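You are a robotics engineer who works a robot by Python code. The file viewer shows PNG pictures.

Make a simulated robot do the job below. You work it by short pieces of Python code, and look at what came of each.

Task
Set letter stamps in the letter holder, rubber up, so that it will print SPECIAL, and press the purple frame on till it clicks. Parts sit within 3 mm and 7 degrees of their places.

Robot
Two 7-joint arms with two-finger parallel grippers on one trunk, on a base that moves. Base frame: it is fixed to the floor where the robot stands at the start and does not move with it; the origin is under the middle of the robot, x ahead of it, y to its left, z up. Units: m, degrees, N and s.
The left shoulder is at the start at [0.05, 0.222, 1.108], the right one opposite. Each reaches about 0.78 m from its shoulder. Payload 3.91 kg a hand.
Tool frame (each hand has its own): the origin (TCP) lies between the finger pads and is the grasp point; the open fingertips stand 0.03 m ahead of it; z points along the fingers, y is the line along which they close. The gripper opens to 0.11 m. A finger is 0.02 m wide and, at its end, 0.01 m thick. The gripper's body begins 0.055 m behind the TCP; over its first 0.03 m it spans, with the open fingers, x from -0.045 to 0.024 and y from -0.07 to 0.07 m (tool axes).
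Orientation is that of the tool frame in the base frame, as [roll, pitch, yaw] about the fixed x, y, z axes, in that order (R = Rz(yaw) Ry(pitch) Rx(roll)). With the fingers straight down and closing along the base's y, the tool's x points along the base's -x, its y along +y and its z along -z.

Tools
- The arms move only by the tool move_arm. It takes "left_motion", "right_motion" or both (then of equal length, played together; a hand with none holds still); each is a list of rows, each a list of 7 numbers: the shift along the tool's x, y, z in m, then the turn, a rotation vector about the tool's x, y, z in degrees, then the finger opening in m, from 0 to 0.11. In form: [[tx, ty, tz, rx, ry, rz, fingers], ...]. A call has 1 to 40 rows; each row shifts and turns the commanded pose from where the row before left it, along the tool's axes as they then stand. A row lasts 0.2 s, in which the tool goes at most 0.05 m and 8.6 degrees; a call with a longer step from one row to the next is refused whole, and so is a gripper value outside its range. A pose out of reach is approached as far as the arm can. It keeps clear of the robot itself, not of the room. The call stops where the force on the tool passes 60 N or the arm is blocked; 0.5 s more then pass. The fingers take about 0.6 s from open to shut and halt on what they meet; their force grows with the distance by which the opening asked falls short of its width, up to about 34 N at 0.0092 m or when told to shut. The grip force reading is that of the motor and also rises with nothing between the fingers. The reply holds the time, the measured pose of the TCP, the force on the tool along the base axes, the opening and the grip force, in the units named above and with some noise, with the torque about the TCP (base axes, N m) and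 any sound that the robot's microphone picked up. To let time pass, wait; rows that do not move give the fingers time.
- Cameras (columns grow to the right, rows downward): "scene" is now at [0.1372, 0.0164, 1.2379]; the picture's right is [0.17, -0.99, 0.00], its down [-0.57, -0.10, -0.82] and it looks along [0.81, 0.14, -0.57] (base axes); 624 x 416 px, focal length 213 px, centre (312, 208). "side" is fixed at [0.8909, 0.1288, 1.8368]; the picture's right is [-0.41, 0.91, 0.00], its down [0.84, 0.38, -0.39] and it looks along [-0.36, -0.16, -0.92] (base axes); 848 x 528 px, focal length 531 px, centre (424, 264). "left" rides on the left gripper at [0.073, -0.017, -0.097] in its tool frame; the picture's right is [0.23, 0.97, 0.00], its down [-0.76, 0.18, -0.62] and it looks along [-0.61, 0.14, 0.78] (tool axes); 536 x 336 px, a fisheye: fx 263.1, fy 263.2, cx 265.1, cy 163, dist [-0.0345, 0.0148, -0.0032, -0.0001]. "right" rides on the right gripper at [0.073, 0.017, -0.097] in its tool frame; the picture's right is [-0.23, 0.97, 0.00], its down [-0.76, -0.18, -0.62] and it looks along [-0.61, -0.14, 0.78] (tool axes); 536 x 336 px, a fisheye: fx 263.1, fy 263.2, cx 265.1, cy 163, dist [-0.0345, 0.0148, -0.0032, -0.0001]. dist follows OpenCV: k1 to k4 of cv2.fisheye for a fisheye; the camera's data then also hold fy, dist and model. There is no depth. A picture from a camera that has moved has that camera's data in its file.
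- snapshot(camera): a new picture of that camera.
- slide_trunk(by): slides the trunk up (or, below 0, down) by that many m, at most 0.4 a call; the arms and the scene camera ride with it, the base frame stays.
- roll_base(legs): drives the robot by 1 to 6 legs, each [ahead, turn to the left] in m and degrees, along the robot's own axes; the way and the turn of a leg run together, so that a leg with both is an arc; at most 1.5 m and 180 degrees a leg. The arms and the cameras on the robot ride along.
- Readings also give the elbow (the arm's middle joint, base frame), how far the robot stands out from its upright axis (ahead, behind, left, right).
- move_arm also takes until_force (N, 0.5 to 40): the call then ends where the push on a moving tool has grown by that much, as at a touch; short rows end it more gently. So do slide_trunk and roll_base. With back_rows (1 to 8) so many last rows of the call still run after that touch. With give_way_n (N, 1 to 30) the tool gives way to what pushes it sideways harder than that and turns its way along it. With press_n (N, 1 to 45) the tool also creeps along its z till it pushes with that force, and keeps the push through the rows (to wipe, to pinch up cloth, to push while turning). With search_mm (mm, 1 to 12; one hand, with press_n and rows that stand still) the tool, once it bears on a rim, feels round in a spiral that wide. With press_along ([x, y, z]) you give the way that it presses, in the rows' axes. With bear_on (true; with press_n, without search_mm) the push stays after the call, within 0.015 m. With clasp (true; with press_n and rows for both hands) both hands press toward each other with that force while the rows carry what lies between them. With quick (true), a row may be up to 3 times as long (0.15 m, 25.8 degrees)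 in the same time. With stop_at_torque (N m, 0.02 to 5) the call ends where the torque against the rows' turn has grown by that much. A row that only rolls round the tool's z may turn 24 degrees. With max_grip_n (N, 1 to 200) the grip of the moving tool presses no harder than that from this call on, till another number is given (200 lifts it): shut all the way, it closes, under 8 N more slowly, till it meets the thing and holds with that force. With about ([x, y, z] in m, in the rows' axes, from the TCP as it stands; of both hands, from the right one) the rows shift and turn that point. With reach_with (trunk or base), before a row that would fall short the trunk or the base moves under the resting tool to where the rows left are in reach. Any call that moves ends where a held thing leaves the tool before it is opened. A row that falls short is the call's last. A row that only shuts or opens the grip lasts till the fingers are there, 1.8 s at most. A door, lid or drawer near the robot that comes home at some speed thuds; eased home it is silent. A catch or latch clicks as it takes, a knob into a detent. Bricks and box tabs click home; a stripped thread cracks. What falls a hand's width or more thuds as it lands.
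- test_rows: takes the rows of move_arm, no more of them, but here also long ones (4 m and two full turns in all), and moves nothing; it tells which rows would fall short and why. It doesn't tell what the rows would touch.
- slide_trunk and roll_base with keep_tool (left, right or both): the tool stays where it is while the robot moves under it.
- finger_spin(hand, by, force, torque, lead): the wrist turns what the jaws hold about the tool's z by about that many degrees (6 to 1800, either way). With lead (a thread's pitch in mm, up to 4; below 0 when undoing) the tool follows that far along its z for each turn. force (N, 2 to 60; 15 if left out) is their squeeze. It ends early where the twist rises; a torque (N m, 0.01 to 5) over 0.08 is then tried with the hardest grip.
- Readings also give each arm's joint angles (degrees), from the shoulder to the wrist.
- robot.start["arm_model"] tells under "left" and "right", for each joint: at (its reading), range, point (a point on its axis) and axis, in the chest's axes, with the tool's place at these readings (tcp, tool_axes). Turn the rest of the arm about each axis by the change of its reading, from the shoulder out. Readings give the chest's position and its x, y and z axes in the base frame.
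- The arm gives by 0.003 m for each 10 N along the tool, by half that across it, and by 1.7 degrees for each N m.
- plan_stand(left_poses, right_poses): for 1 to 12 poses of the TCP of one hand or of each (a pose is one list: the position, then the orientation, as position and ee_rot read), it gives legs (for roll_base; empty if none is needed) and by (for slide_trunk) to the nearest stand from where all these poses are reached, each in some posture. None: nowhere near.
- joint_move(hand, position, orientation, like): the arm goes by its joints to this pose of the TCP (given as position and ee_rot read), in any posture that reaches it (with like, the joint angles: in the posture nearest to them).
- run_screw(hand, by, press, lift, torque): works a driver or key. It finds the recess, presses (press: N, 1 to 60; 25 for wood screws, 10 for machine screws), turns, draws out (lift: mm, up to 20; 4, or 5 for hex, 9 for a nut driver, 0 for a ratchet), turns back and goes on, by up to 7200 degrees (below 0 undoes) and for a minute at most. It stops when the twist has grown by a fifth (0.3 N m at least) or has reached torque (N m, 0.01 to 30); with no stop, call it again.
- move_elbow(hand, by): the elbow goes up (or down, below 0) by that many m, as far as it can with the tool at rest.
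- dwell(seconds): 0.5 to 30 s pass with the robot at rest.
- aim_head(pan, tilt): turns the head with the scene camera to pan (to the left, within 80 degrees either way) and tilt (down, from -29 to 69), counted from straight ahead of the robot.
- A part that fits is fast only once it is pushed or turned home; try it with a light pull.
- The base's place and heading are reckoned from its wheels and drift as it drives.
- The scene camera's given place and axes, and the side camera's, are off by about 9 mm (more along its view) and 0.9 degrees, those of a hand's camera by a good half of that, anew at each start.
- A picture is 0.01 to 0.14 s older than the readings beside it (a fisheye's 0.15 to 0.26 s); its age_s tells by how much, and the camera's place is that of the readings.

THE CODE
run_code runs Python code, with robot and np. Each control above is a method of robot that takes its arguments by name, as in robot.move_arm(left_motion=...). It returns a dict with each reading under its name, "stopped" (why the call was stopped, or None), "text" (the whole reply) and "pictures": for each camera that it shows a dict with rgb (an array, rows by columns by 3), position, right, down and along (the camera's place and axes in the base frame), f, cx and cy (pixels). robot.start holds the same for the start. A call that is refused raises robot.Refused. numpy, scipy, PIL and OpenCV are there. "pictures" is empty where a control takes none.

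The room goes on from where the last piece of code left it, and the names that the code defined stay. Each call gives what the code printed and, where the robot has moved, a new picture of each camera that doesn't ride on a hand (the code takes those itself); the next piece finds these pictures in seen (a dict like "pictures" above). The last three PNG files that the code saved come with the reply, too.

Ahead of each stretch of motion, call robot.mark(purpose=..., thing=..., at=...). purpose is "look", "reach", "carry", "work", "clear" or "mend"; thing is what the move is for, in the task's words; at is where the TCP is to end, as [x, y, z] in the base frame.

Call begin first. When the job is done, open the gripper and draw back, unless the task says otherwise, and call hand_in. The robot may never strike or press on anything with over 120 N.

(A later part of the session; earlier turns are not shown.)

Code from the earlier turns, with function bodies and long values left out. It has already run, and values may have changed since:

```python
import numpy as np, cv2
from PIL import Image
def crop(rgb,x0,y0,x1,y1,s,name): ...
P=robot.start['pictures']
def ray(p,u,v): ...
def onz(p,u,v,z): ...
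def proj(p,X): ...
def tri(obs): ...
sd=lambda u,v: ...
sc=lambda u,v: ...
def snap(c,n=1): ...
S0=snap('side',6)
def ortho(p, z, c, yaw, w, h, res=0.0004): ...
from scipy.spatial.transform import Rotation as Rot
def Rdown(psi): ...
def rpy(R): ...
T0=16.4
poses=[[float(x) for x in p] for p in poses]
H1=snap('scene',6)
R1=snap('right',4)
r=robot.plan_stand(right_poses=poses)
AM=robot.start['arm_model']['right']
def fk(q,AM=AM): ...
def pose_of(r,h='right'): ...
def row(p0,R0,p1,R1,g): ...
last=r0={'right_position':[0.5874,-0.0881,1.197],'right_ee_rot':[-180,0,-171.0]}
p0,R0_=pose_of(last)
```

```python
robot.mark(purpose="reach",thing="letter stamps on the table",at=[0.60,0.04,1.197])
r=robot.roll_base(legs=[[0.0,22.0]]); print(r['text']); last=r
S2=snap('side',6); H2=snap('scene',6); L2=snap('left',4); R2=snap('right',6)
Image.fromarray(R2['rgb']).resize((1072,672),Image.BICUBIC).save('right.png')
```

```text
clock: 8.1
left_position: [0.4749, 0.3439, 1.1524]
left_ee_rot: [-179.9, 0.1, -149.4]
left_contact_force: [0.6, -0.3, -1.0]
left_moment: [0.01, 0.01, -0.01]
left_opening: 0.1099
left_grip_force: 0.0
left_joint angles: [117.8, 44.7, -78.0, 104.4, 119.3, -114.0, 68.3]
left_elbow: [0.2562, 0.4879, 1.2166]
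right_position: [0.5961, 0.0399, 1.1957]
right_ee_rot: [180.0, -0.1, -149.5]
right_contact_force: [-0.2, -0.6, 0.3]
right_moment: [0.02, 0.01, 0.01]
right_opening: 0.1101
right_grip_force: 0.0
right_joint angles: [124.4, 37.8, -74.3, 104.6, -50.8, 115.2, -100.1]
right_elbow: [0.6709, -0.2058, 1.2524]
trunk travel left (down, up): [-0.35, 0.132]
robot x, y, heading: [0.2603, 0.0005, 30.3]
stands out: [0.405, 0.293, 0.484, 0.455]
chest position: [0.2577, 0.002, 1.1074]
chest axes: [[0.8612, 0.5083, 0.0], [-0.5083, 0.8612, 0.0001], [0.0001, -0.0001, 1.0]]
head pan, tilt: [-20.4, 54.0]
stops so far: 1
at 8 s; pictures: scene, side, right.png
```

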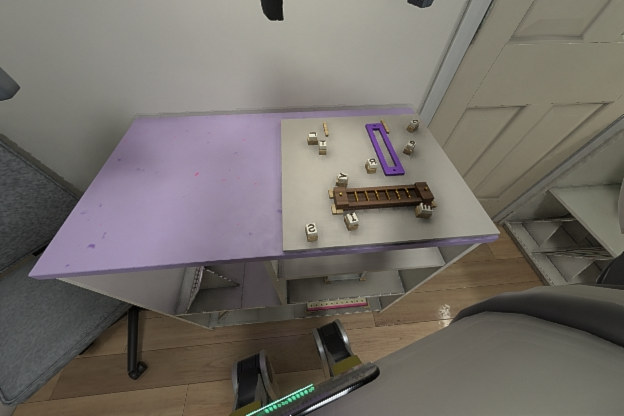

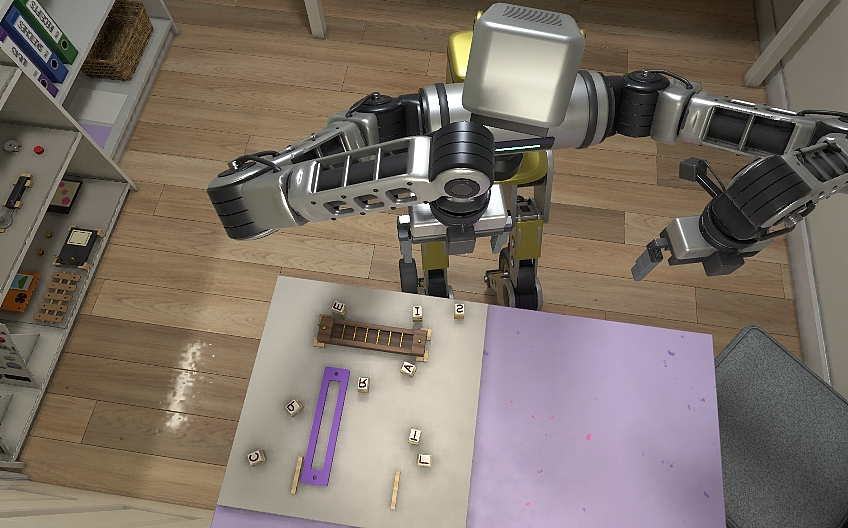

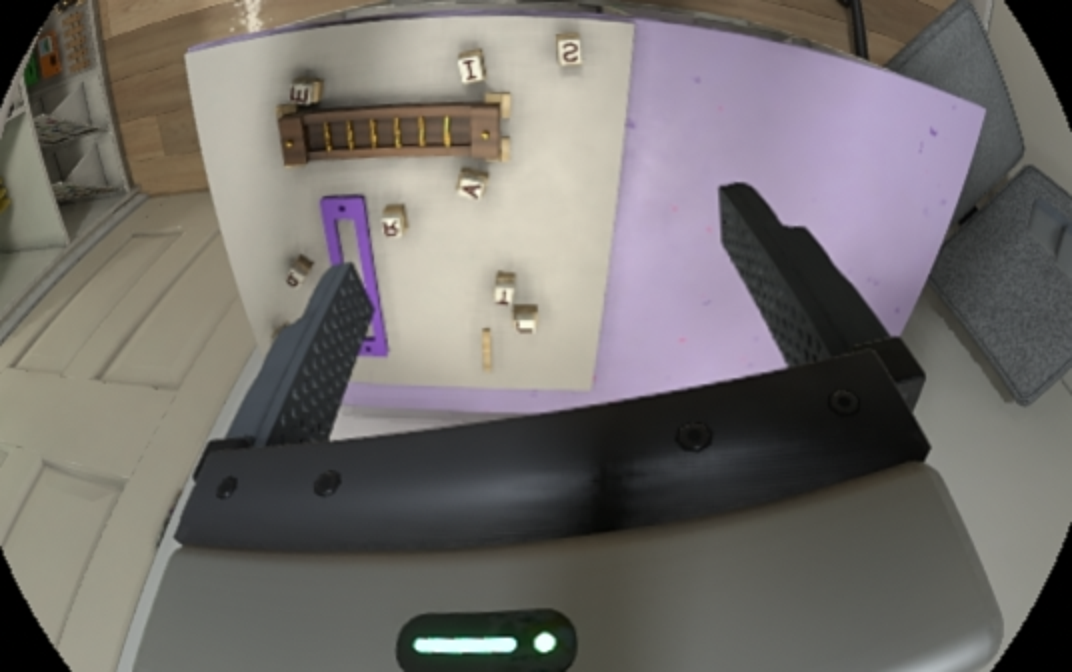

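```python
C0=np.array([0.78,-0.03,0])
def opt(p,j,i,z,c=C0,yaw=T0,w=0.46,h=0.46,res=0.0004):
    a=np.radians(yaw);u=np.array([np.cos(a),np.sin(a),0]);r=np.array([np.sin(a),-np.cos(a),0])
    W,H=int(round(w/res)),int(round(h/res))
    X=np.array([c[0],c[1],z])+(j-(W-1)/2)*res*r-(i-(H-1)/2)*res*u
    return proj(p,X)[0]
for n,p in (('a',R2),('b',H2),('c',R1)):
    Image.fromarray(ortho(p,0.868,C0,T0,0.46,0.46)).save(n+'.png')
for p in (R2,):
    pp,RR=pose_of(last)
    print(RR.T@(p['position']-pp), RR.T@p['right'],RR.T@p['down'],RR.T@p['along'])
print(R2['r'].keys())
q=robot.start; pp,RR=pose_of(q); p=P['right'];print(RR.T@(p['position']-pp), RR.T@p['right'],RR.T@p['down'],RR.T@p['along'])
for k in range(3): print(robot.snapshot(camera='right')['pictures']['right']['position'])
```

```text
[ 0.0731  0.016  -0.0987] [-0.2274  0.9738 -0.0006] [-0.7607 -0.178  -0.6242] [-0.608  -0.1416  0.7813]
dict_keys(['stopped', 'text', 'taken', 'pictures'])
[ 0.0722  0.0186 -0.0992] [-0.2274  0.9738 -0.0003] [-0.7614 -0.178  -0.6234] [-0.6072 -0.1415  0.7818]
[0.5251 0.0167 1.2945]
[0.5251 0.0167 1.2945]
[0.5251 0.0167 1.2945]
at 8 s; pictures: a.png, b.png, c.png
```

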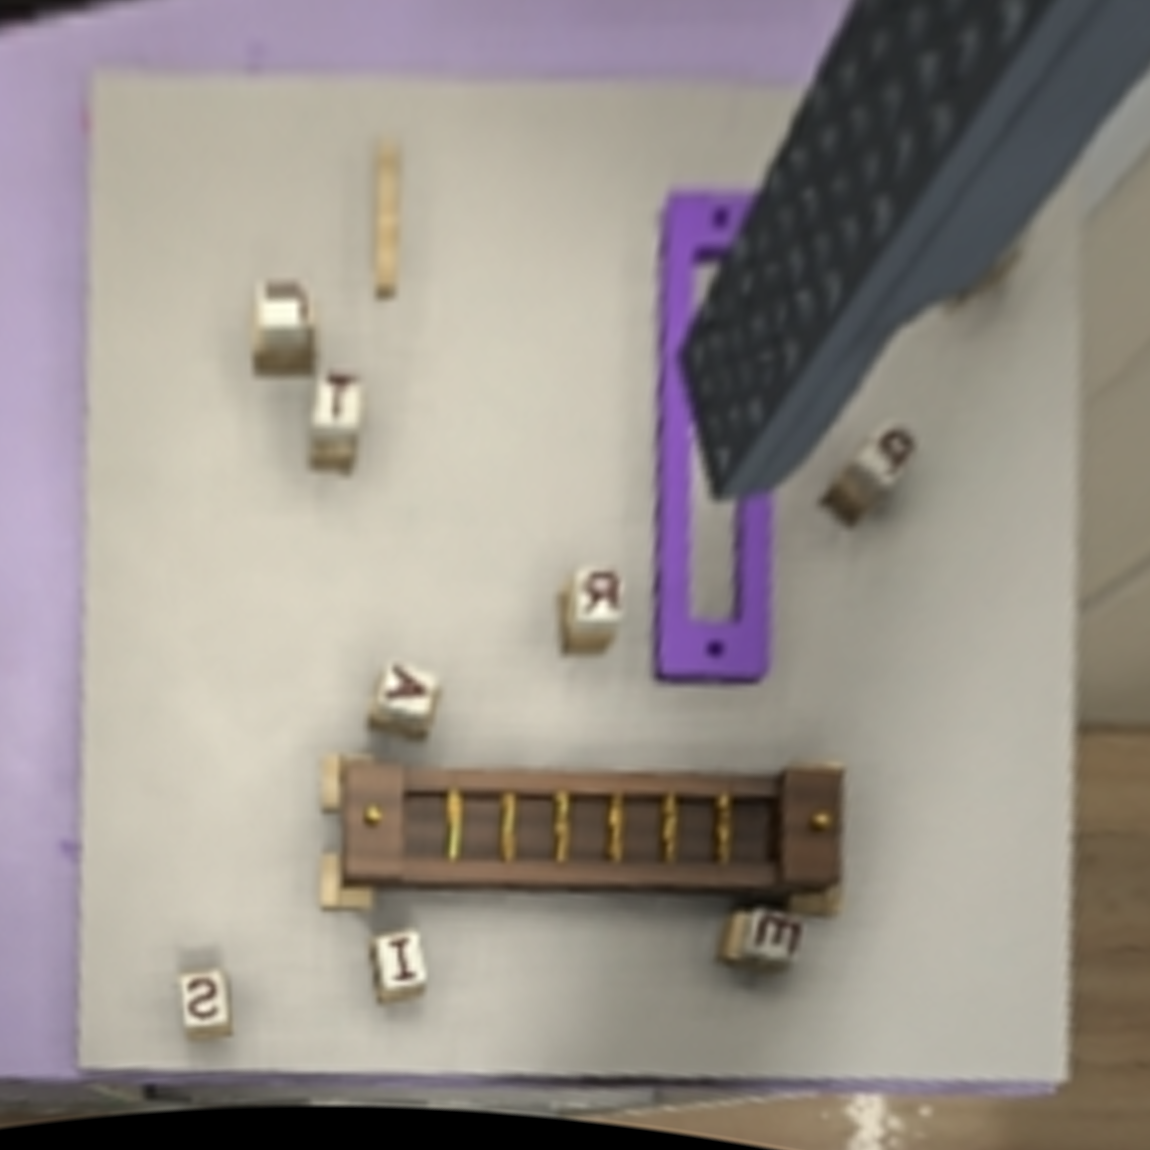

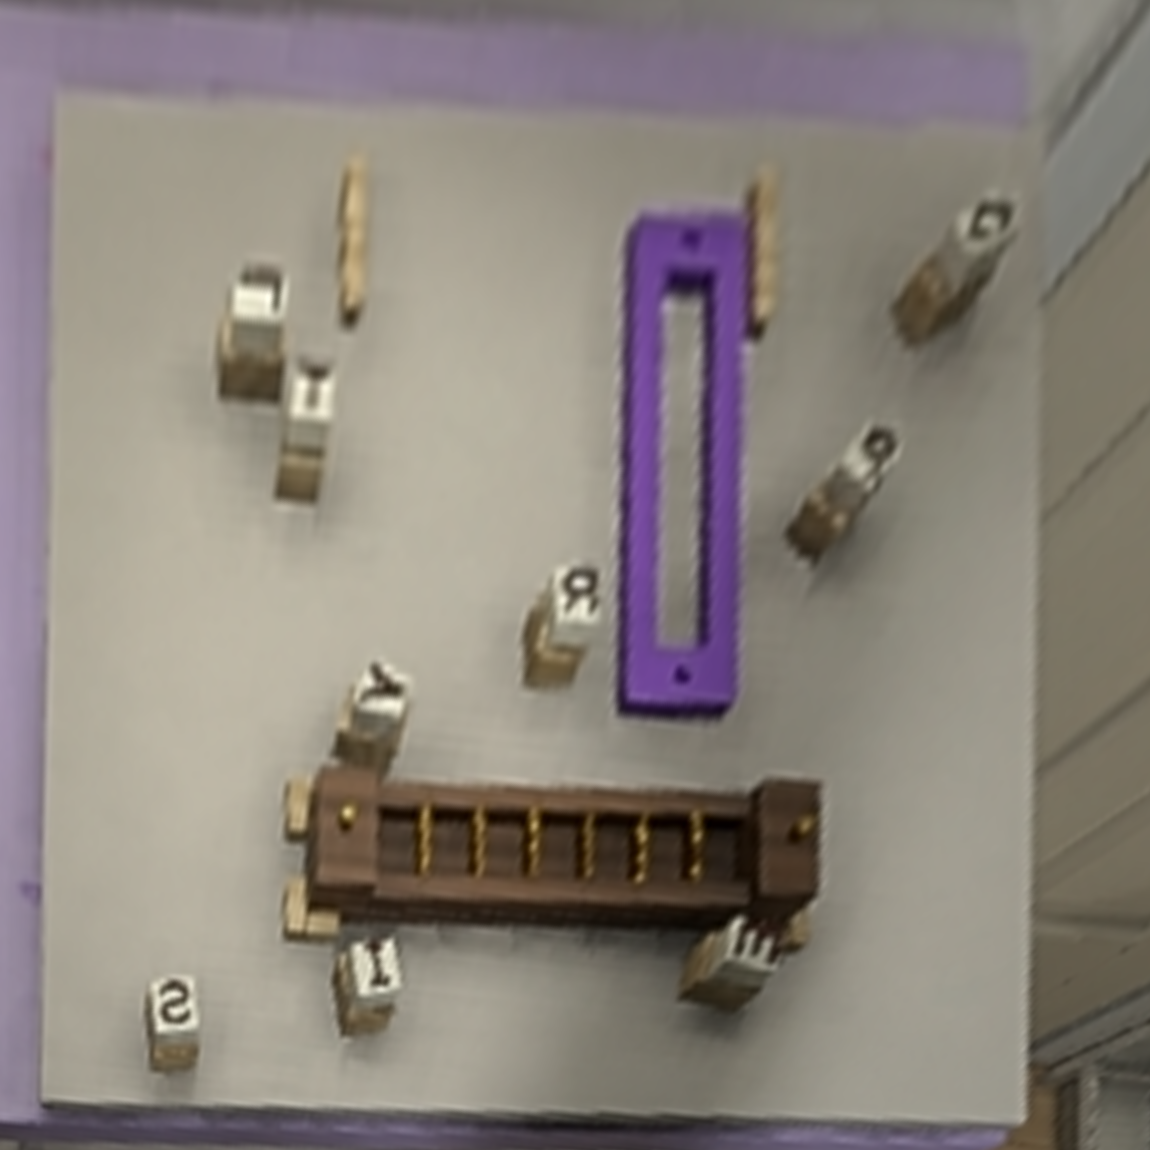

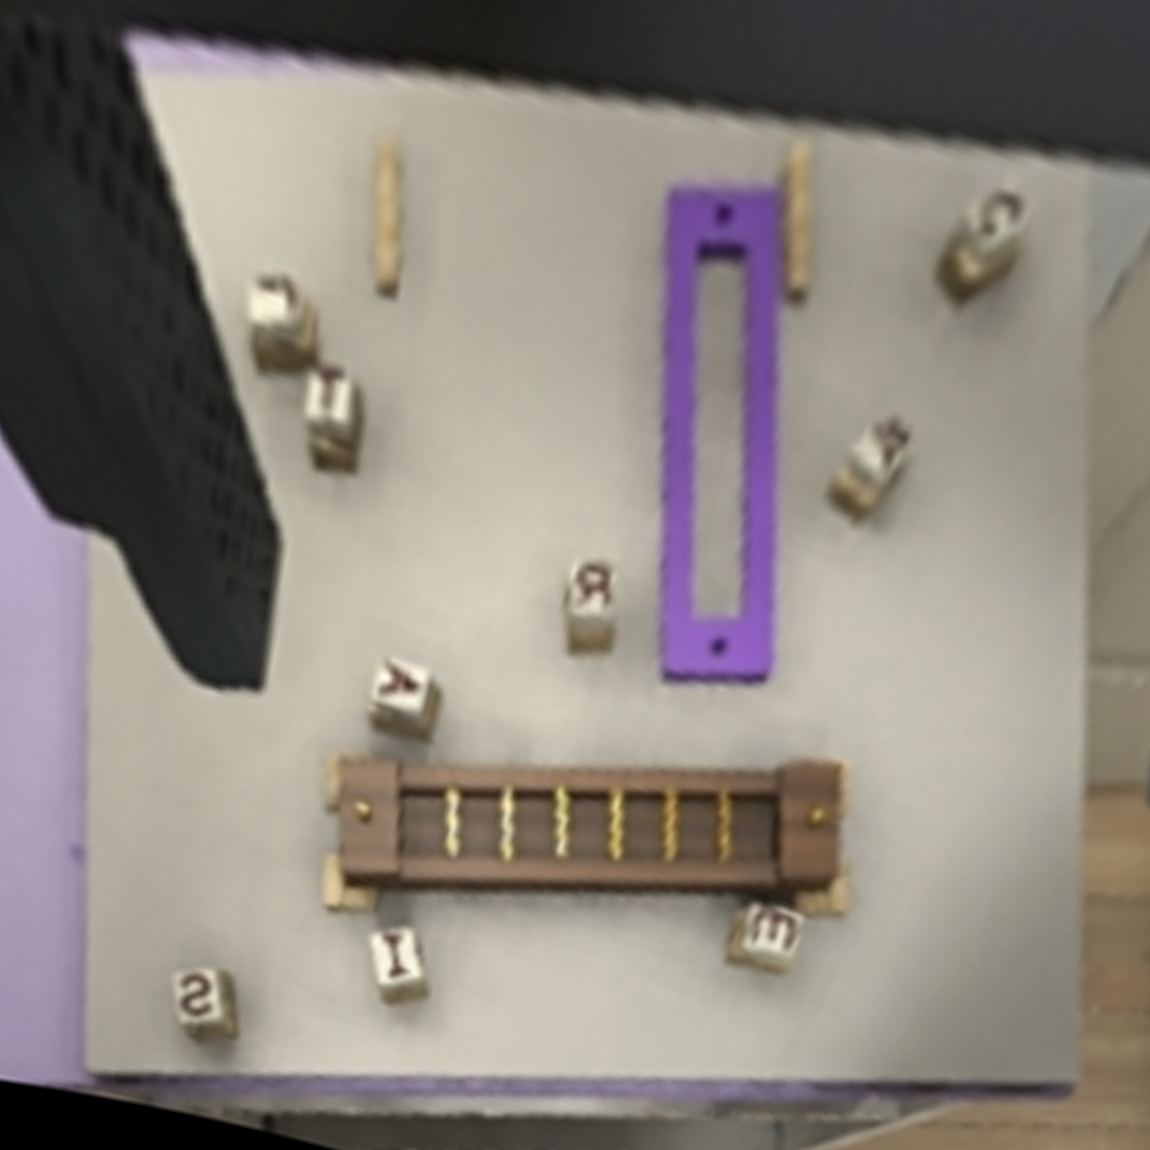

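```python
from scipy.optimize import least_squares
def camR(p): 
    M=np.stack([p['right'],p['down'],p['along']],1); u,s,vt=np.linalg.svd(M); return u@vt
def corr(p,d,w=None):
    R=camR(p); q=dict(p); pos=np.array(p['position'])+R@d[:3]; R2_=R@Rot.from_rotvec(d[3:6]).as_matrix()
    if w is not None:
        Rw=Rot.from_rotvec([0,0,w[2]]).as_matrix(); c=np.array([0.257,0,0]); pos=Rw@(pos-c)+c+np.array([w[0],w[1],0]); R2_=Rw@R2_
    q['position']=pos;q['right'],q['down'],q['along']=R2_.T; return q
picks={'S0':dict(pinL=(383,826),pinR=(835,828),hole1=(737,623),hole2=(738,180),bcFL=(82,1050),bcFR=(1114,1058),bcBR=(1120,25),S=(213,1012),I=(413,970),E=(795,941),A=(414,693),R=(610,600),P=(906,455),C=(1015,225),T=(345,405),L=(290,313)),
'R2':dict(pinL=(372,815),pinR=(820,822),hole1=(715,648),hole2=(720,217),bcFL=(79,1066),bcFR=(1068,1080),bcBL=(93,70),S=(202,998),I=(403,960),E=(778,932),A=(408,686),R=(601,591),P=(897,447),T=(340,395)),
'H2':dict(pinL=(347,813),pinR=(805,824),hole1=(682,674),hole2=(691,238),bcFL=(41,1101),bcFR=(1026,1120),bcBL=(57,90),bcBR=(1034,123),S=(175,1002),I=(380,965),A=(384,683),R=(581,590),P=(880,447),C=(990,218),T=(315,385),L=(262,287)),
'R1':dict(pinL=(362,808),pinR=(817,815),hole1=(719,646),hole2=(724,214),bcFL=(85,1070),bcFR=(1082,1082),S=(196,994),I=(396,953),E=(772,924),A=(400,680),R=(594,583),C=(1001,213))}
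views={'S0':S0,'R2':R2,'H2':H2,'R1':R1}
obs=[(v,n,opt(views[v],*ji,0.868)) for v in picks for n,ji in picks[v].items()]
names=sorted({o[1] for o in obs})
grp=lambda n:'let' if len(n)==1 else n[:2]
groups=['let','pi','ho','bc']
def unpack(x):
    return x[0:6],x[6:12],x[12:18],x[18:21],{n:np.r_[x[25+2*i:27+2*i],x[21+groups.index(grp(n))]] for i,n in enumerate(names)}
def cams(x):
    ds,dh,dr,w,_=unpack(x)
    return {'S0':corr(S0,ds),'H2':corr(H2,dh),'R2':corr(R2,dr),'R1':corr(R1,dr,w)}
def res(x):
    ds,dh,dr,w,F=unpack(x);cs=cams(x)
    r=[(proj(cs[v],F[n])[0]-uv)/0.4 for v,n,uv in obs]
    r+=[ds/np.array([.007,.007,.012,.012,.012,.012]),dh/np.array([.006,.006,.009,.01,.01,.01]),dr/np.array([.003,.003,.005,.006,.006,.006]),w/np.array([.002,.002,.005])]
    return np.concatenate(r)
x0=np.zeros(25+2*len(names));x0[21:25]=[.868,.868,.845,.836]
for i,n in enumerate(names):
    v,_,uv=[o for o in obs if o[1]==n][0];x0[25+2*i:27+2*i]=onz(views[v],*uv,0.86)[:2]
s=least_squares(res,x0,x_scale=0.001)
ds,dh,dr,w,F=unpack(s.x);print(ds,dh,dr,w,np.sqrt(np.mean(s.fun**2)))
sig=np.sqrt(np.diag(np.linalg.inv(s.jac.T@s.jac)));print(sig[21:29])
for n in names:print(n,F[n])
d=F['pinL']-F['pinR'];print(np.linalg.norm(d),np.degrees(np.arctan2(d[1],d[0]))-90)
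```

```text
[-0.0015  0.0022  0.0075  0.0006  0.006   0.0034] [ 0.0061 -0.0038  0.0086 -0.004   0.0122 -0.0085] [ 0.0012  0.0007 -0.0013  0.0034 -0.0017 -0.0035] [-0.0007 -0.002  -0.0021] 0.5379521632090415
[0.0074 0.0074 0.0077 0.0079 0.0048 0.0028 0.008  0.0043]
A [0.7152 0.0213 0.8732]
C [ 0.9588 -0.1545  0.8732]
E [ 0.6637 -0.1481  0.8732]
I [ 0.6106 -0.008   0.8732]
L [0.8465 0.1104 0.8732]
P [ 0.8602 -0.1382  0.8732]
R [ 0.7728 -0.0419  0.8732]
S [0.5731 0.0638 0.8732]
T [0.8174 0.0796 0.8732]
bcBL [0.9381 0.2213 0.8453]
bcBR [ 1.0507 -0.1797  0.8453]
bcFL [0.5337 0.1088 0.8453]
bcFR [ 0.6472 -0.2953  0.8453]
hole1 [ 0.7753 -0.0968  0.8534]
hole2 [ 0.9469 -0.0482  0.8534]
pinL [0.662  0.0203 0.8737]
pinR [ 0.7104 -0.1518  0.8737]
0.17881014791128397 15.694673752088718
at 8 s; pictures: none, as the robot has not moved
```

```python
from scipy.spatial.transform import Slerp
from scipy.interpolate import PchipInterpolator
TM=np.array([0.073,0.017,-0.097])
al=np.array([-0.6072,-0.1415,0.7818]);al/=np.linalg.norm(al);ri=np.cross([0,0,1.],al)*-1;ri/=np.linalg.norm(ri)
RM=np.stack([ri,np.cross(al,ri),al],1);print(RM.T)
def tool_from_cam(p):
    R=camR(p)@RM.T; return np.array(p['position'])-R@TM,R
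def psi_of(R): return np.degrees(np.arctan2(R[1,1],R[0,1]))
pc,Rc=tool_from_cam(R2); print(pc,rpy(Rc),psi_of(Rc))
CMD={'p':pc.copy(),'R':Rdown(psi_of(Rc)),'psi':psi_of(Rc),'g':0.11}
def plan(wps,vmax=0.04,wmax=8.0,ease=True):
    # wps: list of (pos,psi,g); smooth curve through them
    K=np.array([np.r_[CMD['p'],CMD['psi'],CMD['g']]]+[np.r_[p,a,g] for p,a,g in wps],float)
    cost=lambda D:np.maximum(np.linalg.norm(D[:,:3],axis=1)/vmax,np.abs(D[:,3])/wmax)
    s=np.r_[0,np.cumsum(np.maximum(cost(np.diff(K,axis=0)),0.3))]
    f=PchipInterpolator(s,K,axis=0); ss=np.linspace(0,s[-1],600); Q=f(ss)
    c=np.r_[0,np.cumsum(cost(np.diff(Q,axis=0))+1e-6)]
    n=max(int(np.ceil(c[-1]-1e-3)),1)
    wts=np.ones(n)
    if ease: wts=np.r_[0.5,np.ones(max(n-1,0)),0.5] if n>1 else np.ones(1)
    t=np.cumsum(wts)/wts.sum()*c[-1]
    Q=f(np.interp(t,c,ss)); Q[-1]=K[-1]
    rows=[];p,R=CMD['p'],CMD['R']
    for q in Q:
        R1=Rdown(q[3]);rows.append(row(p,R,q[:3],R1,float(np.clip(q[4],0,0.11))));p,R=q[:3],R1
    return rows,Q[-1]
LOG=[]
def brief(r):
    print('t',r['clock'],'pos',r['right_position'],'rot',r['right_ee_rot'],'F',r['right_contact_force'],'M',r['right_moment'],'open',r['right_opening'],'grip',r['right_grip_force'],'q',r['right_joint angles'],'chest',r['chest position'])
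    ex=[l for l in r['text'].split('\n') if not l.startswith(('left_','right_','clock','trunk travel','robot x','stands out','chest','head pan'))]
    if ex or r['stopped']: print('   ',ex,r['stopped'])
def go(wps,test=True,hold=0,vmax=0.04,wmax=8.0,ease=True,**kw):
    rows,q=plan(wps,vmax,wmax,ease)
    rows+=[[0,0,0,0,0,0,rows[-1][6]]]*hold
    if test:
        t=robot.test_rows(right_motion=rows)['text']
        if 'every row is in reach' not in t: print(t); raise RuntimeError('reach')
    r=robot.move_arm(right_motion=rows,**kw); brief(r); LOG.append(r)
    CMD.update(p=q[:3].copy(),psi=q[3],R=Rdown(q[3]),g=q[4])
    return r
tgt=np.r_[F['S'][:2],0.943]
robot.mark(purpose="reach",thing="letter stamp S",at=[float(x) for x in tgt])
r=go([(tgt,19,0.045)])
V1=snap('right',6); pc,Rc=tool_from_cam(V1); print(pc,rpy(Rc),psi_of(Rc),CMD['p'])
def big(p,name='right.png',s=3): Image.fromarray(cv2.resize(p['rgb'],None,fx=s,fy=s,interpolation=cv2.INTER_CUBIC)).save(name)
big(V1)
```

```text
[[-0.227   0.9739 -0.    ]
 [-0.7614 -0.1774 -0.6235]
 [-0.6072 -0.1415  0.7818]]
[0.5966 0.0391 1.1974] [np.float64(179.98091944828926), np.float64(-0.0421586398826734), np.float64(-149.52645225656875)] 120.47353370382707
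t 11.6 pos [0.5745, 0.0648, 0.9388] rot [-179.8, -0.1, 108.8] F [1.0, 0.1, -0.2] M [0.05, -0.02, 0.01] open 0.0445 grip 0.1 q [118.0, 36.0, -113.3, 131.1, -76.2, 71.0, 9.9] chest [0.2572, 0.0028, 1.1069]
    ["right joints allow a turn about the tool's z of: [180.0, -180.0]", 'stops so far: 1'] None
[0.5738 0.0631 0.9418] [np.float64(-179.77125002880848), np.float64(-0.09391544330675883), np.float64(108.86614883538037)] 18.86652378899229 [0.5731 0.0638 0.943 ]
at 12 s; pictures: scene, side, right.png
```

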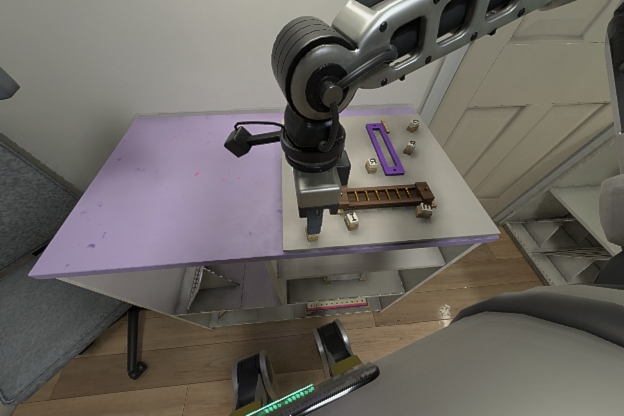

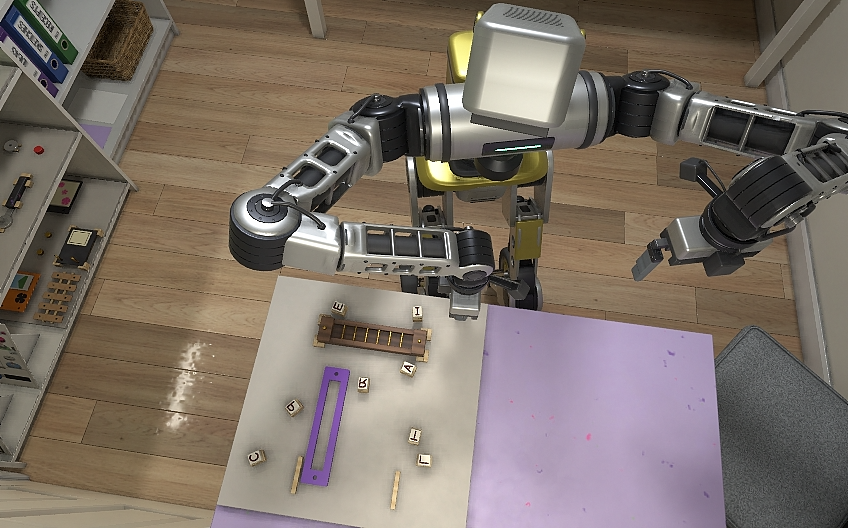

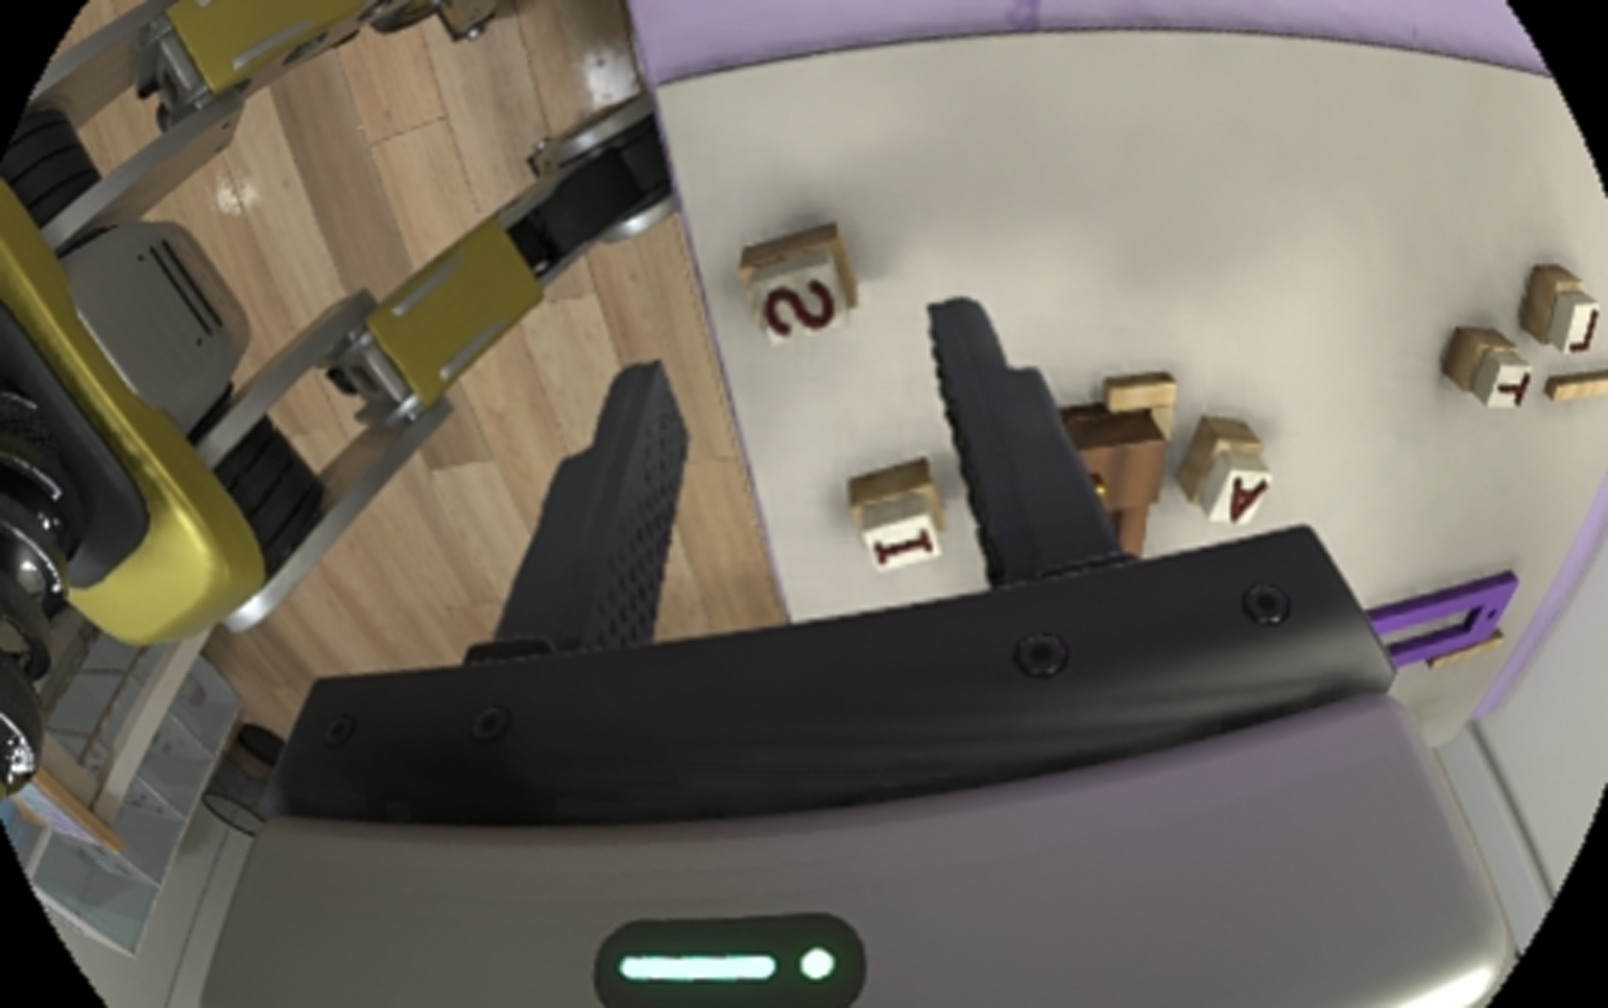

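```python
def zoom(p,x0,y0,x1,y1,s,segs=(),gam=1.0,grid=True):
    im=cv2.resize(p['rgb'][y0:y1,x0:x1],None,fx=s,fy=s,interpolation=cv2.INTER_CUBIC)
    if gam!=1: im=(255*(im/255.)**gam).astype(np.uint8)
    im=np.ascontiguousarray(im)
    for uv,col in segs:
        q=((np.array(uv)-[x0,y0]+.5)*s-.5)
        if len(q)==1: cv2.circle(im,tuple(np.round(q[0]*16).astype(int)),3*16,col,1,cv2.LINE_AA,4)
        else: cv2.polylines(im,[np.round(q*16).astype(np.int32)],False,col,1,cv2.LINE_AA,4)
    return im
def save(im,n): Image.fromarray(im).save(n)
def fingersegs(p,d,g):
    pc,Rc=tool_from_cam(p);q=corr(p,d);o=[]
    for sg in(-1,1):
        X=np.array([[.01,sg*g/2,0.0],[.01,sg*g/2,.03],[-.01,sg*g/2,.03],[-.01,sg*g/2,0]]);o.append((proj(q,pc+X@Rc.T),(0,255,0)))
        X=np.array([[.01,sg*g/2,0.03],[.01,sg*(g/2+.01),.03]]);o.append((proj(q,pc+X@Rc.T),(0,255,0)))
    return o
save(zoom(V1,180,65,360,205,8,fingersegs(V1,dr,0.045),0.7),'a.png')
save(zoom(R2,140,80,420,190,5,fingersegs(R2,dr,0.11),0.7),'b.png')
save(ortho(corr(V1,dr),0.873,C0,T0,0.46,0.46),'c.png')
```

```text
at 12 s; pictures: a.png, b.png, c.png
```

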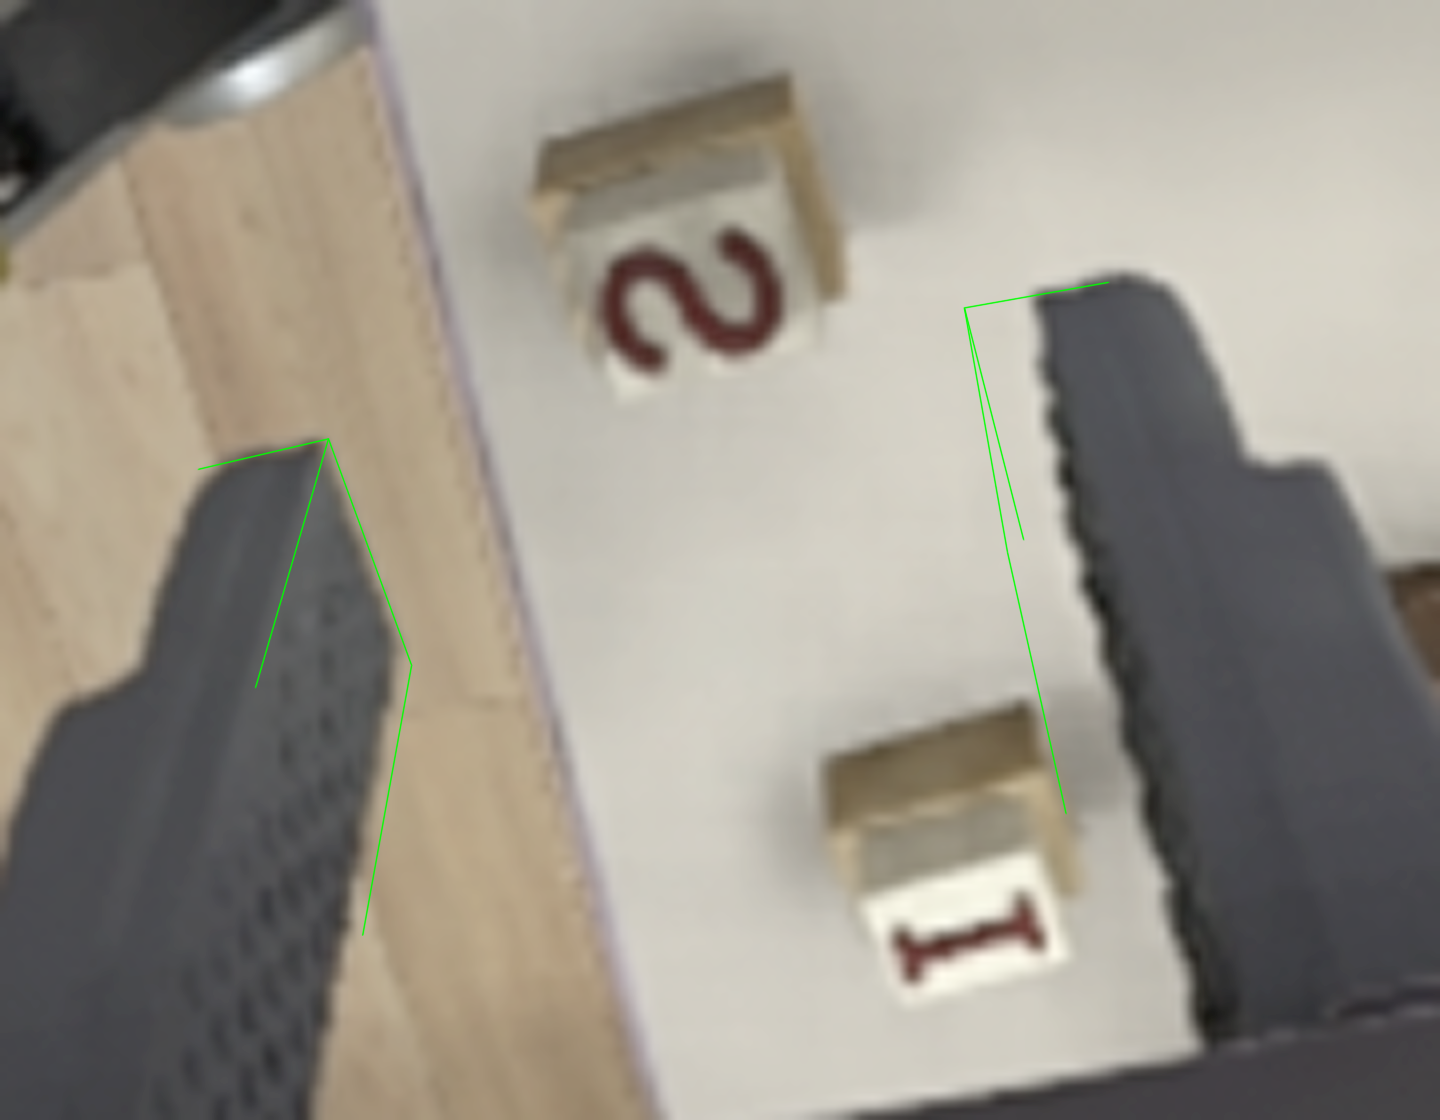

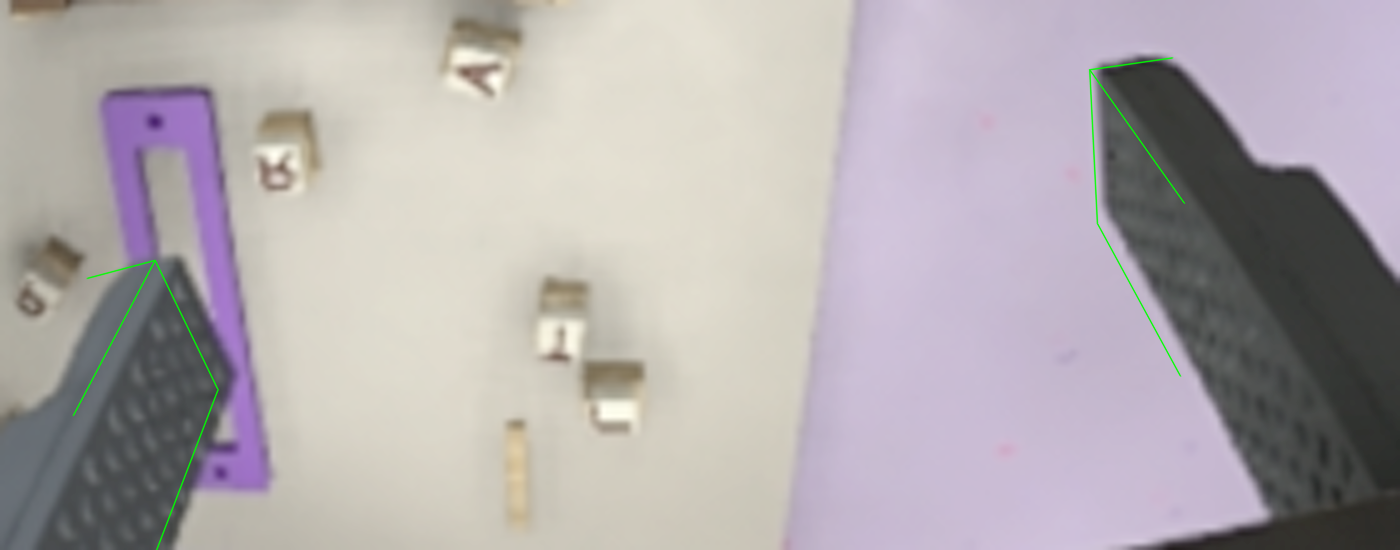

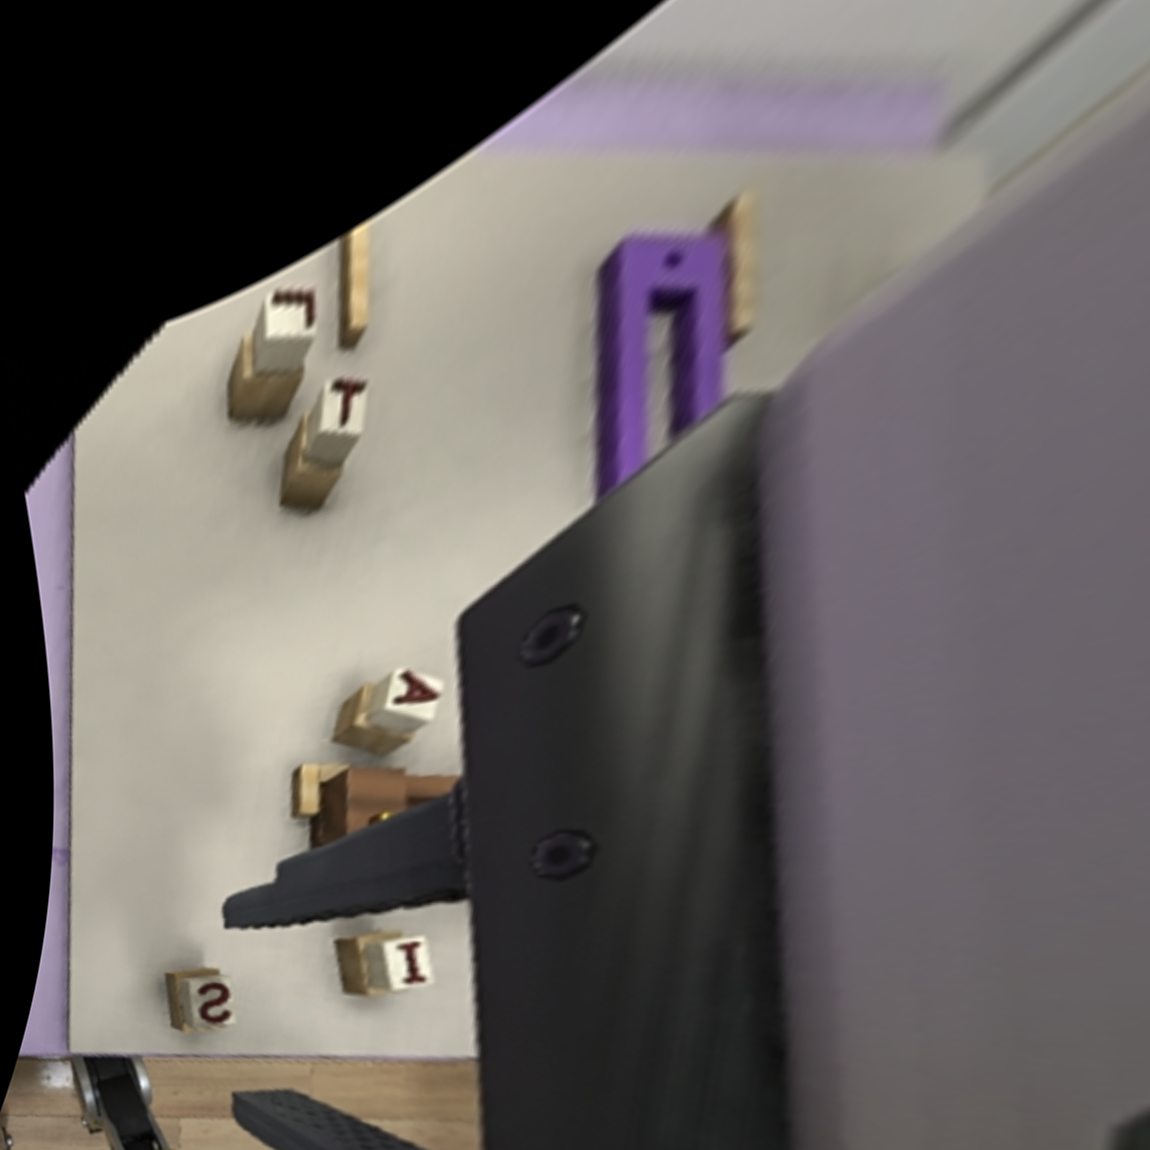

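```python
V1b=snap('right',6); print(V1b['age_s'],V1['age_s'],V1b['r']['text'],V1b['r']['taken'],np.abs(V1b['rgb'].astype(int)-V1['rgb']).mean())
print(tool_from_cam(V1b)[0])
save(zoom(V1b,180,65,360,205,8,fingersegs(V1b,dr,0.045),0.7),'a.png')
save(np.clip(128+4*(V1b['rgb'].astype(int)-V1['rgb']),0,255).astype(np.uint8),'b.png')
```

```text
0.188 0.188 taken  0.6535458866382374
[0.5738 0.0631 0.9418]
at 12 s; pictures: a.png, b.png
```

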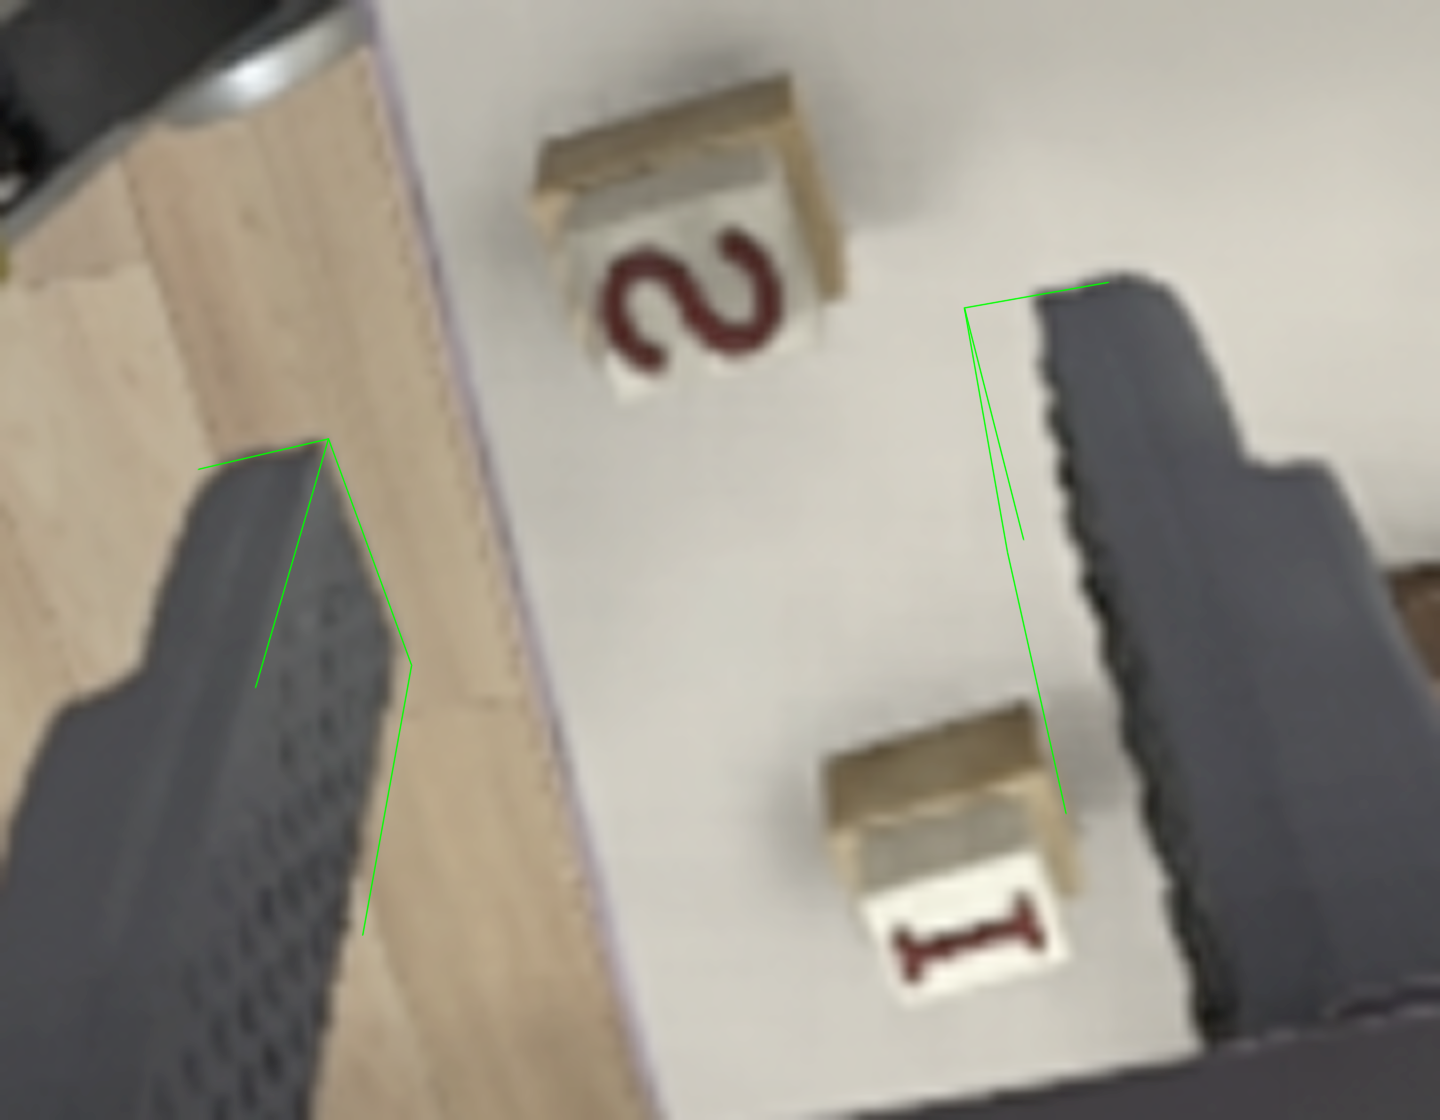

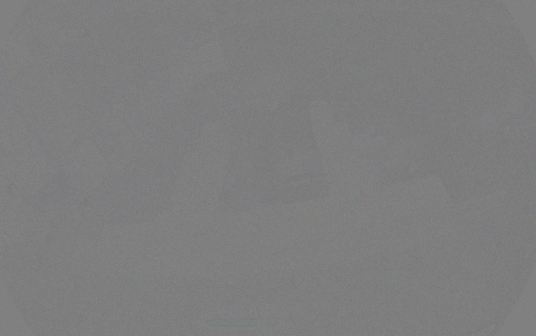

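```python
r=robot.dwell(seconds=0.5); brief(r)
V1b=snap('right',6); print(V1b['age_s'],np.abs(V1b['rgb'].astype(int)-V1['rgb']).mean())
pc,Rc=tool_from_cam(V1b); print(pc,rpy(Rc))
save(zoom(V1b,180,65,360,205,8,fingersegs(V1b,dr,0.045),0.7),'a.png')
save(cv2.resize(np.clip(128+4*(V1b['rgb'].astype(int)-V1['rgb']),0,255).astype(np.uint8),None,fx=2,fy=2),'b.png')
```

```text
t 12.1 pos [0.5745, 0.0648, 0.9389] rot [-179.8, -0.1, 108.9] F [-0.8, 0.2, -0.6] M [-0.01, 0.04, -0.02] open 0.0445 grip 0.1 q [118.0, 36.0, -113.3, 131.1, -76.2, 71.0, 9.9] chest [0.2572, 0.0029, 1.1069]
    ['stops so far: 1'] None
0.195 3.316708866382374
[0.5739 0.0632 0.9418] [np.float64(-179.7718904380316), np.float64(-0.09428329518396833), np.float64(108.91190122000879)]
at 12 s; pictures: scene, side, a.png, b.png
```

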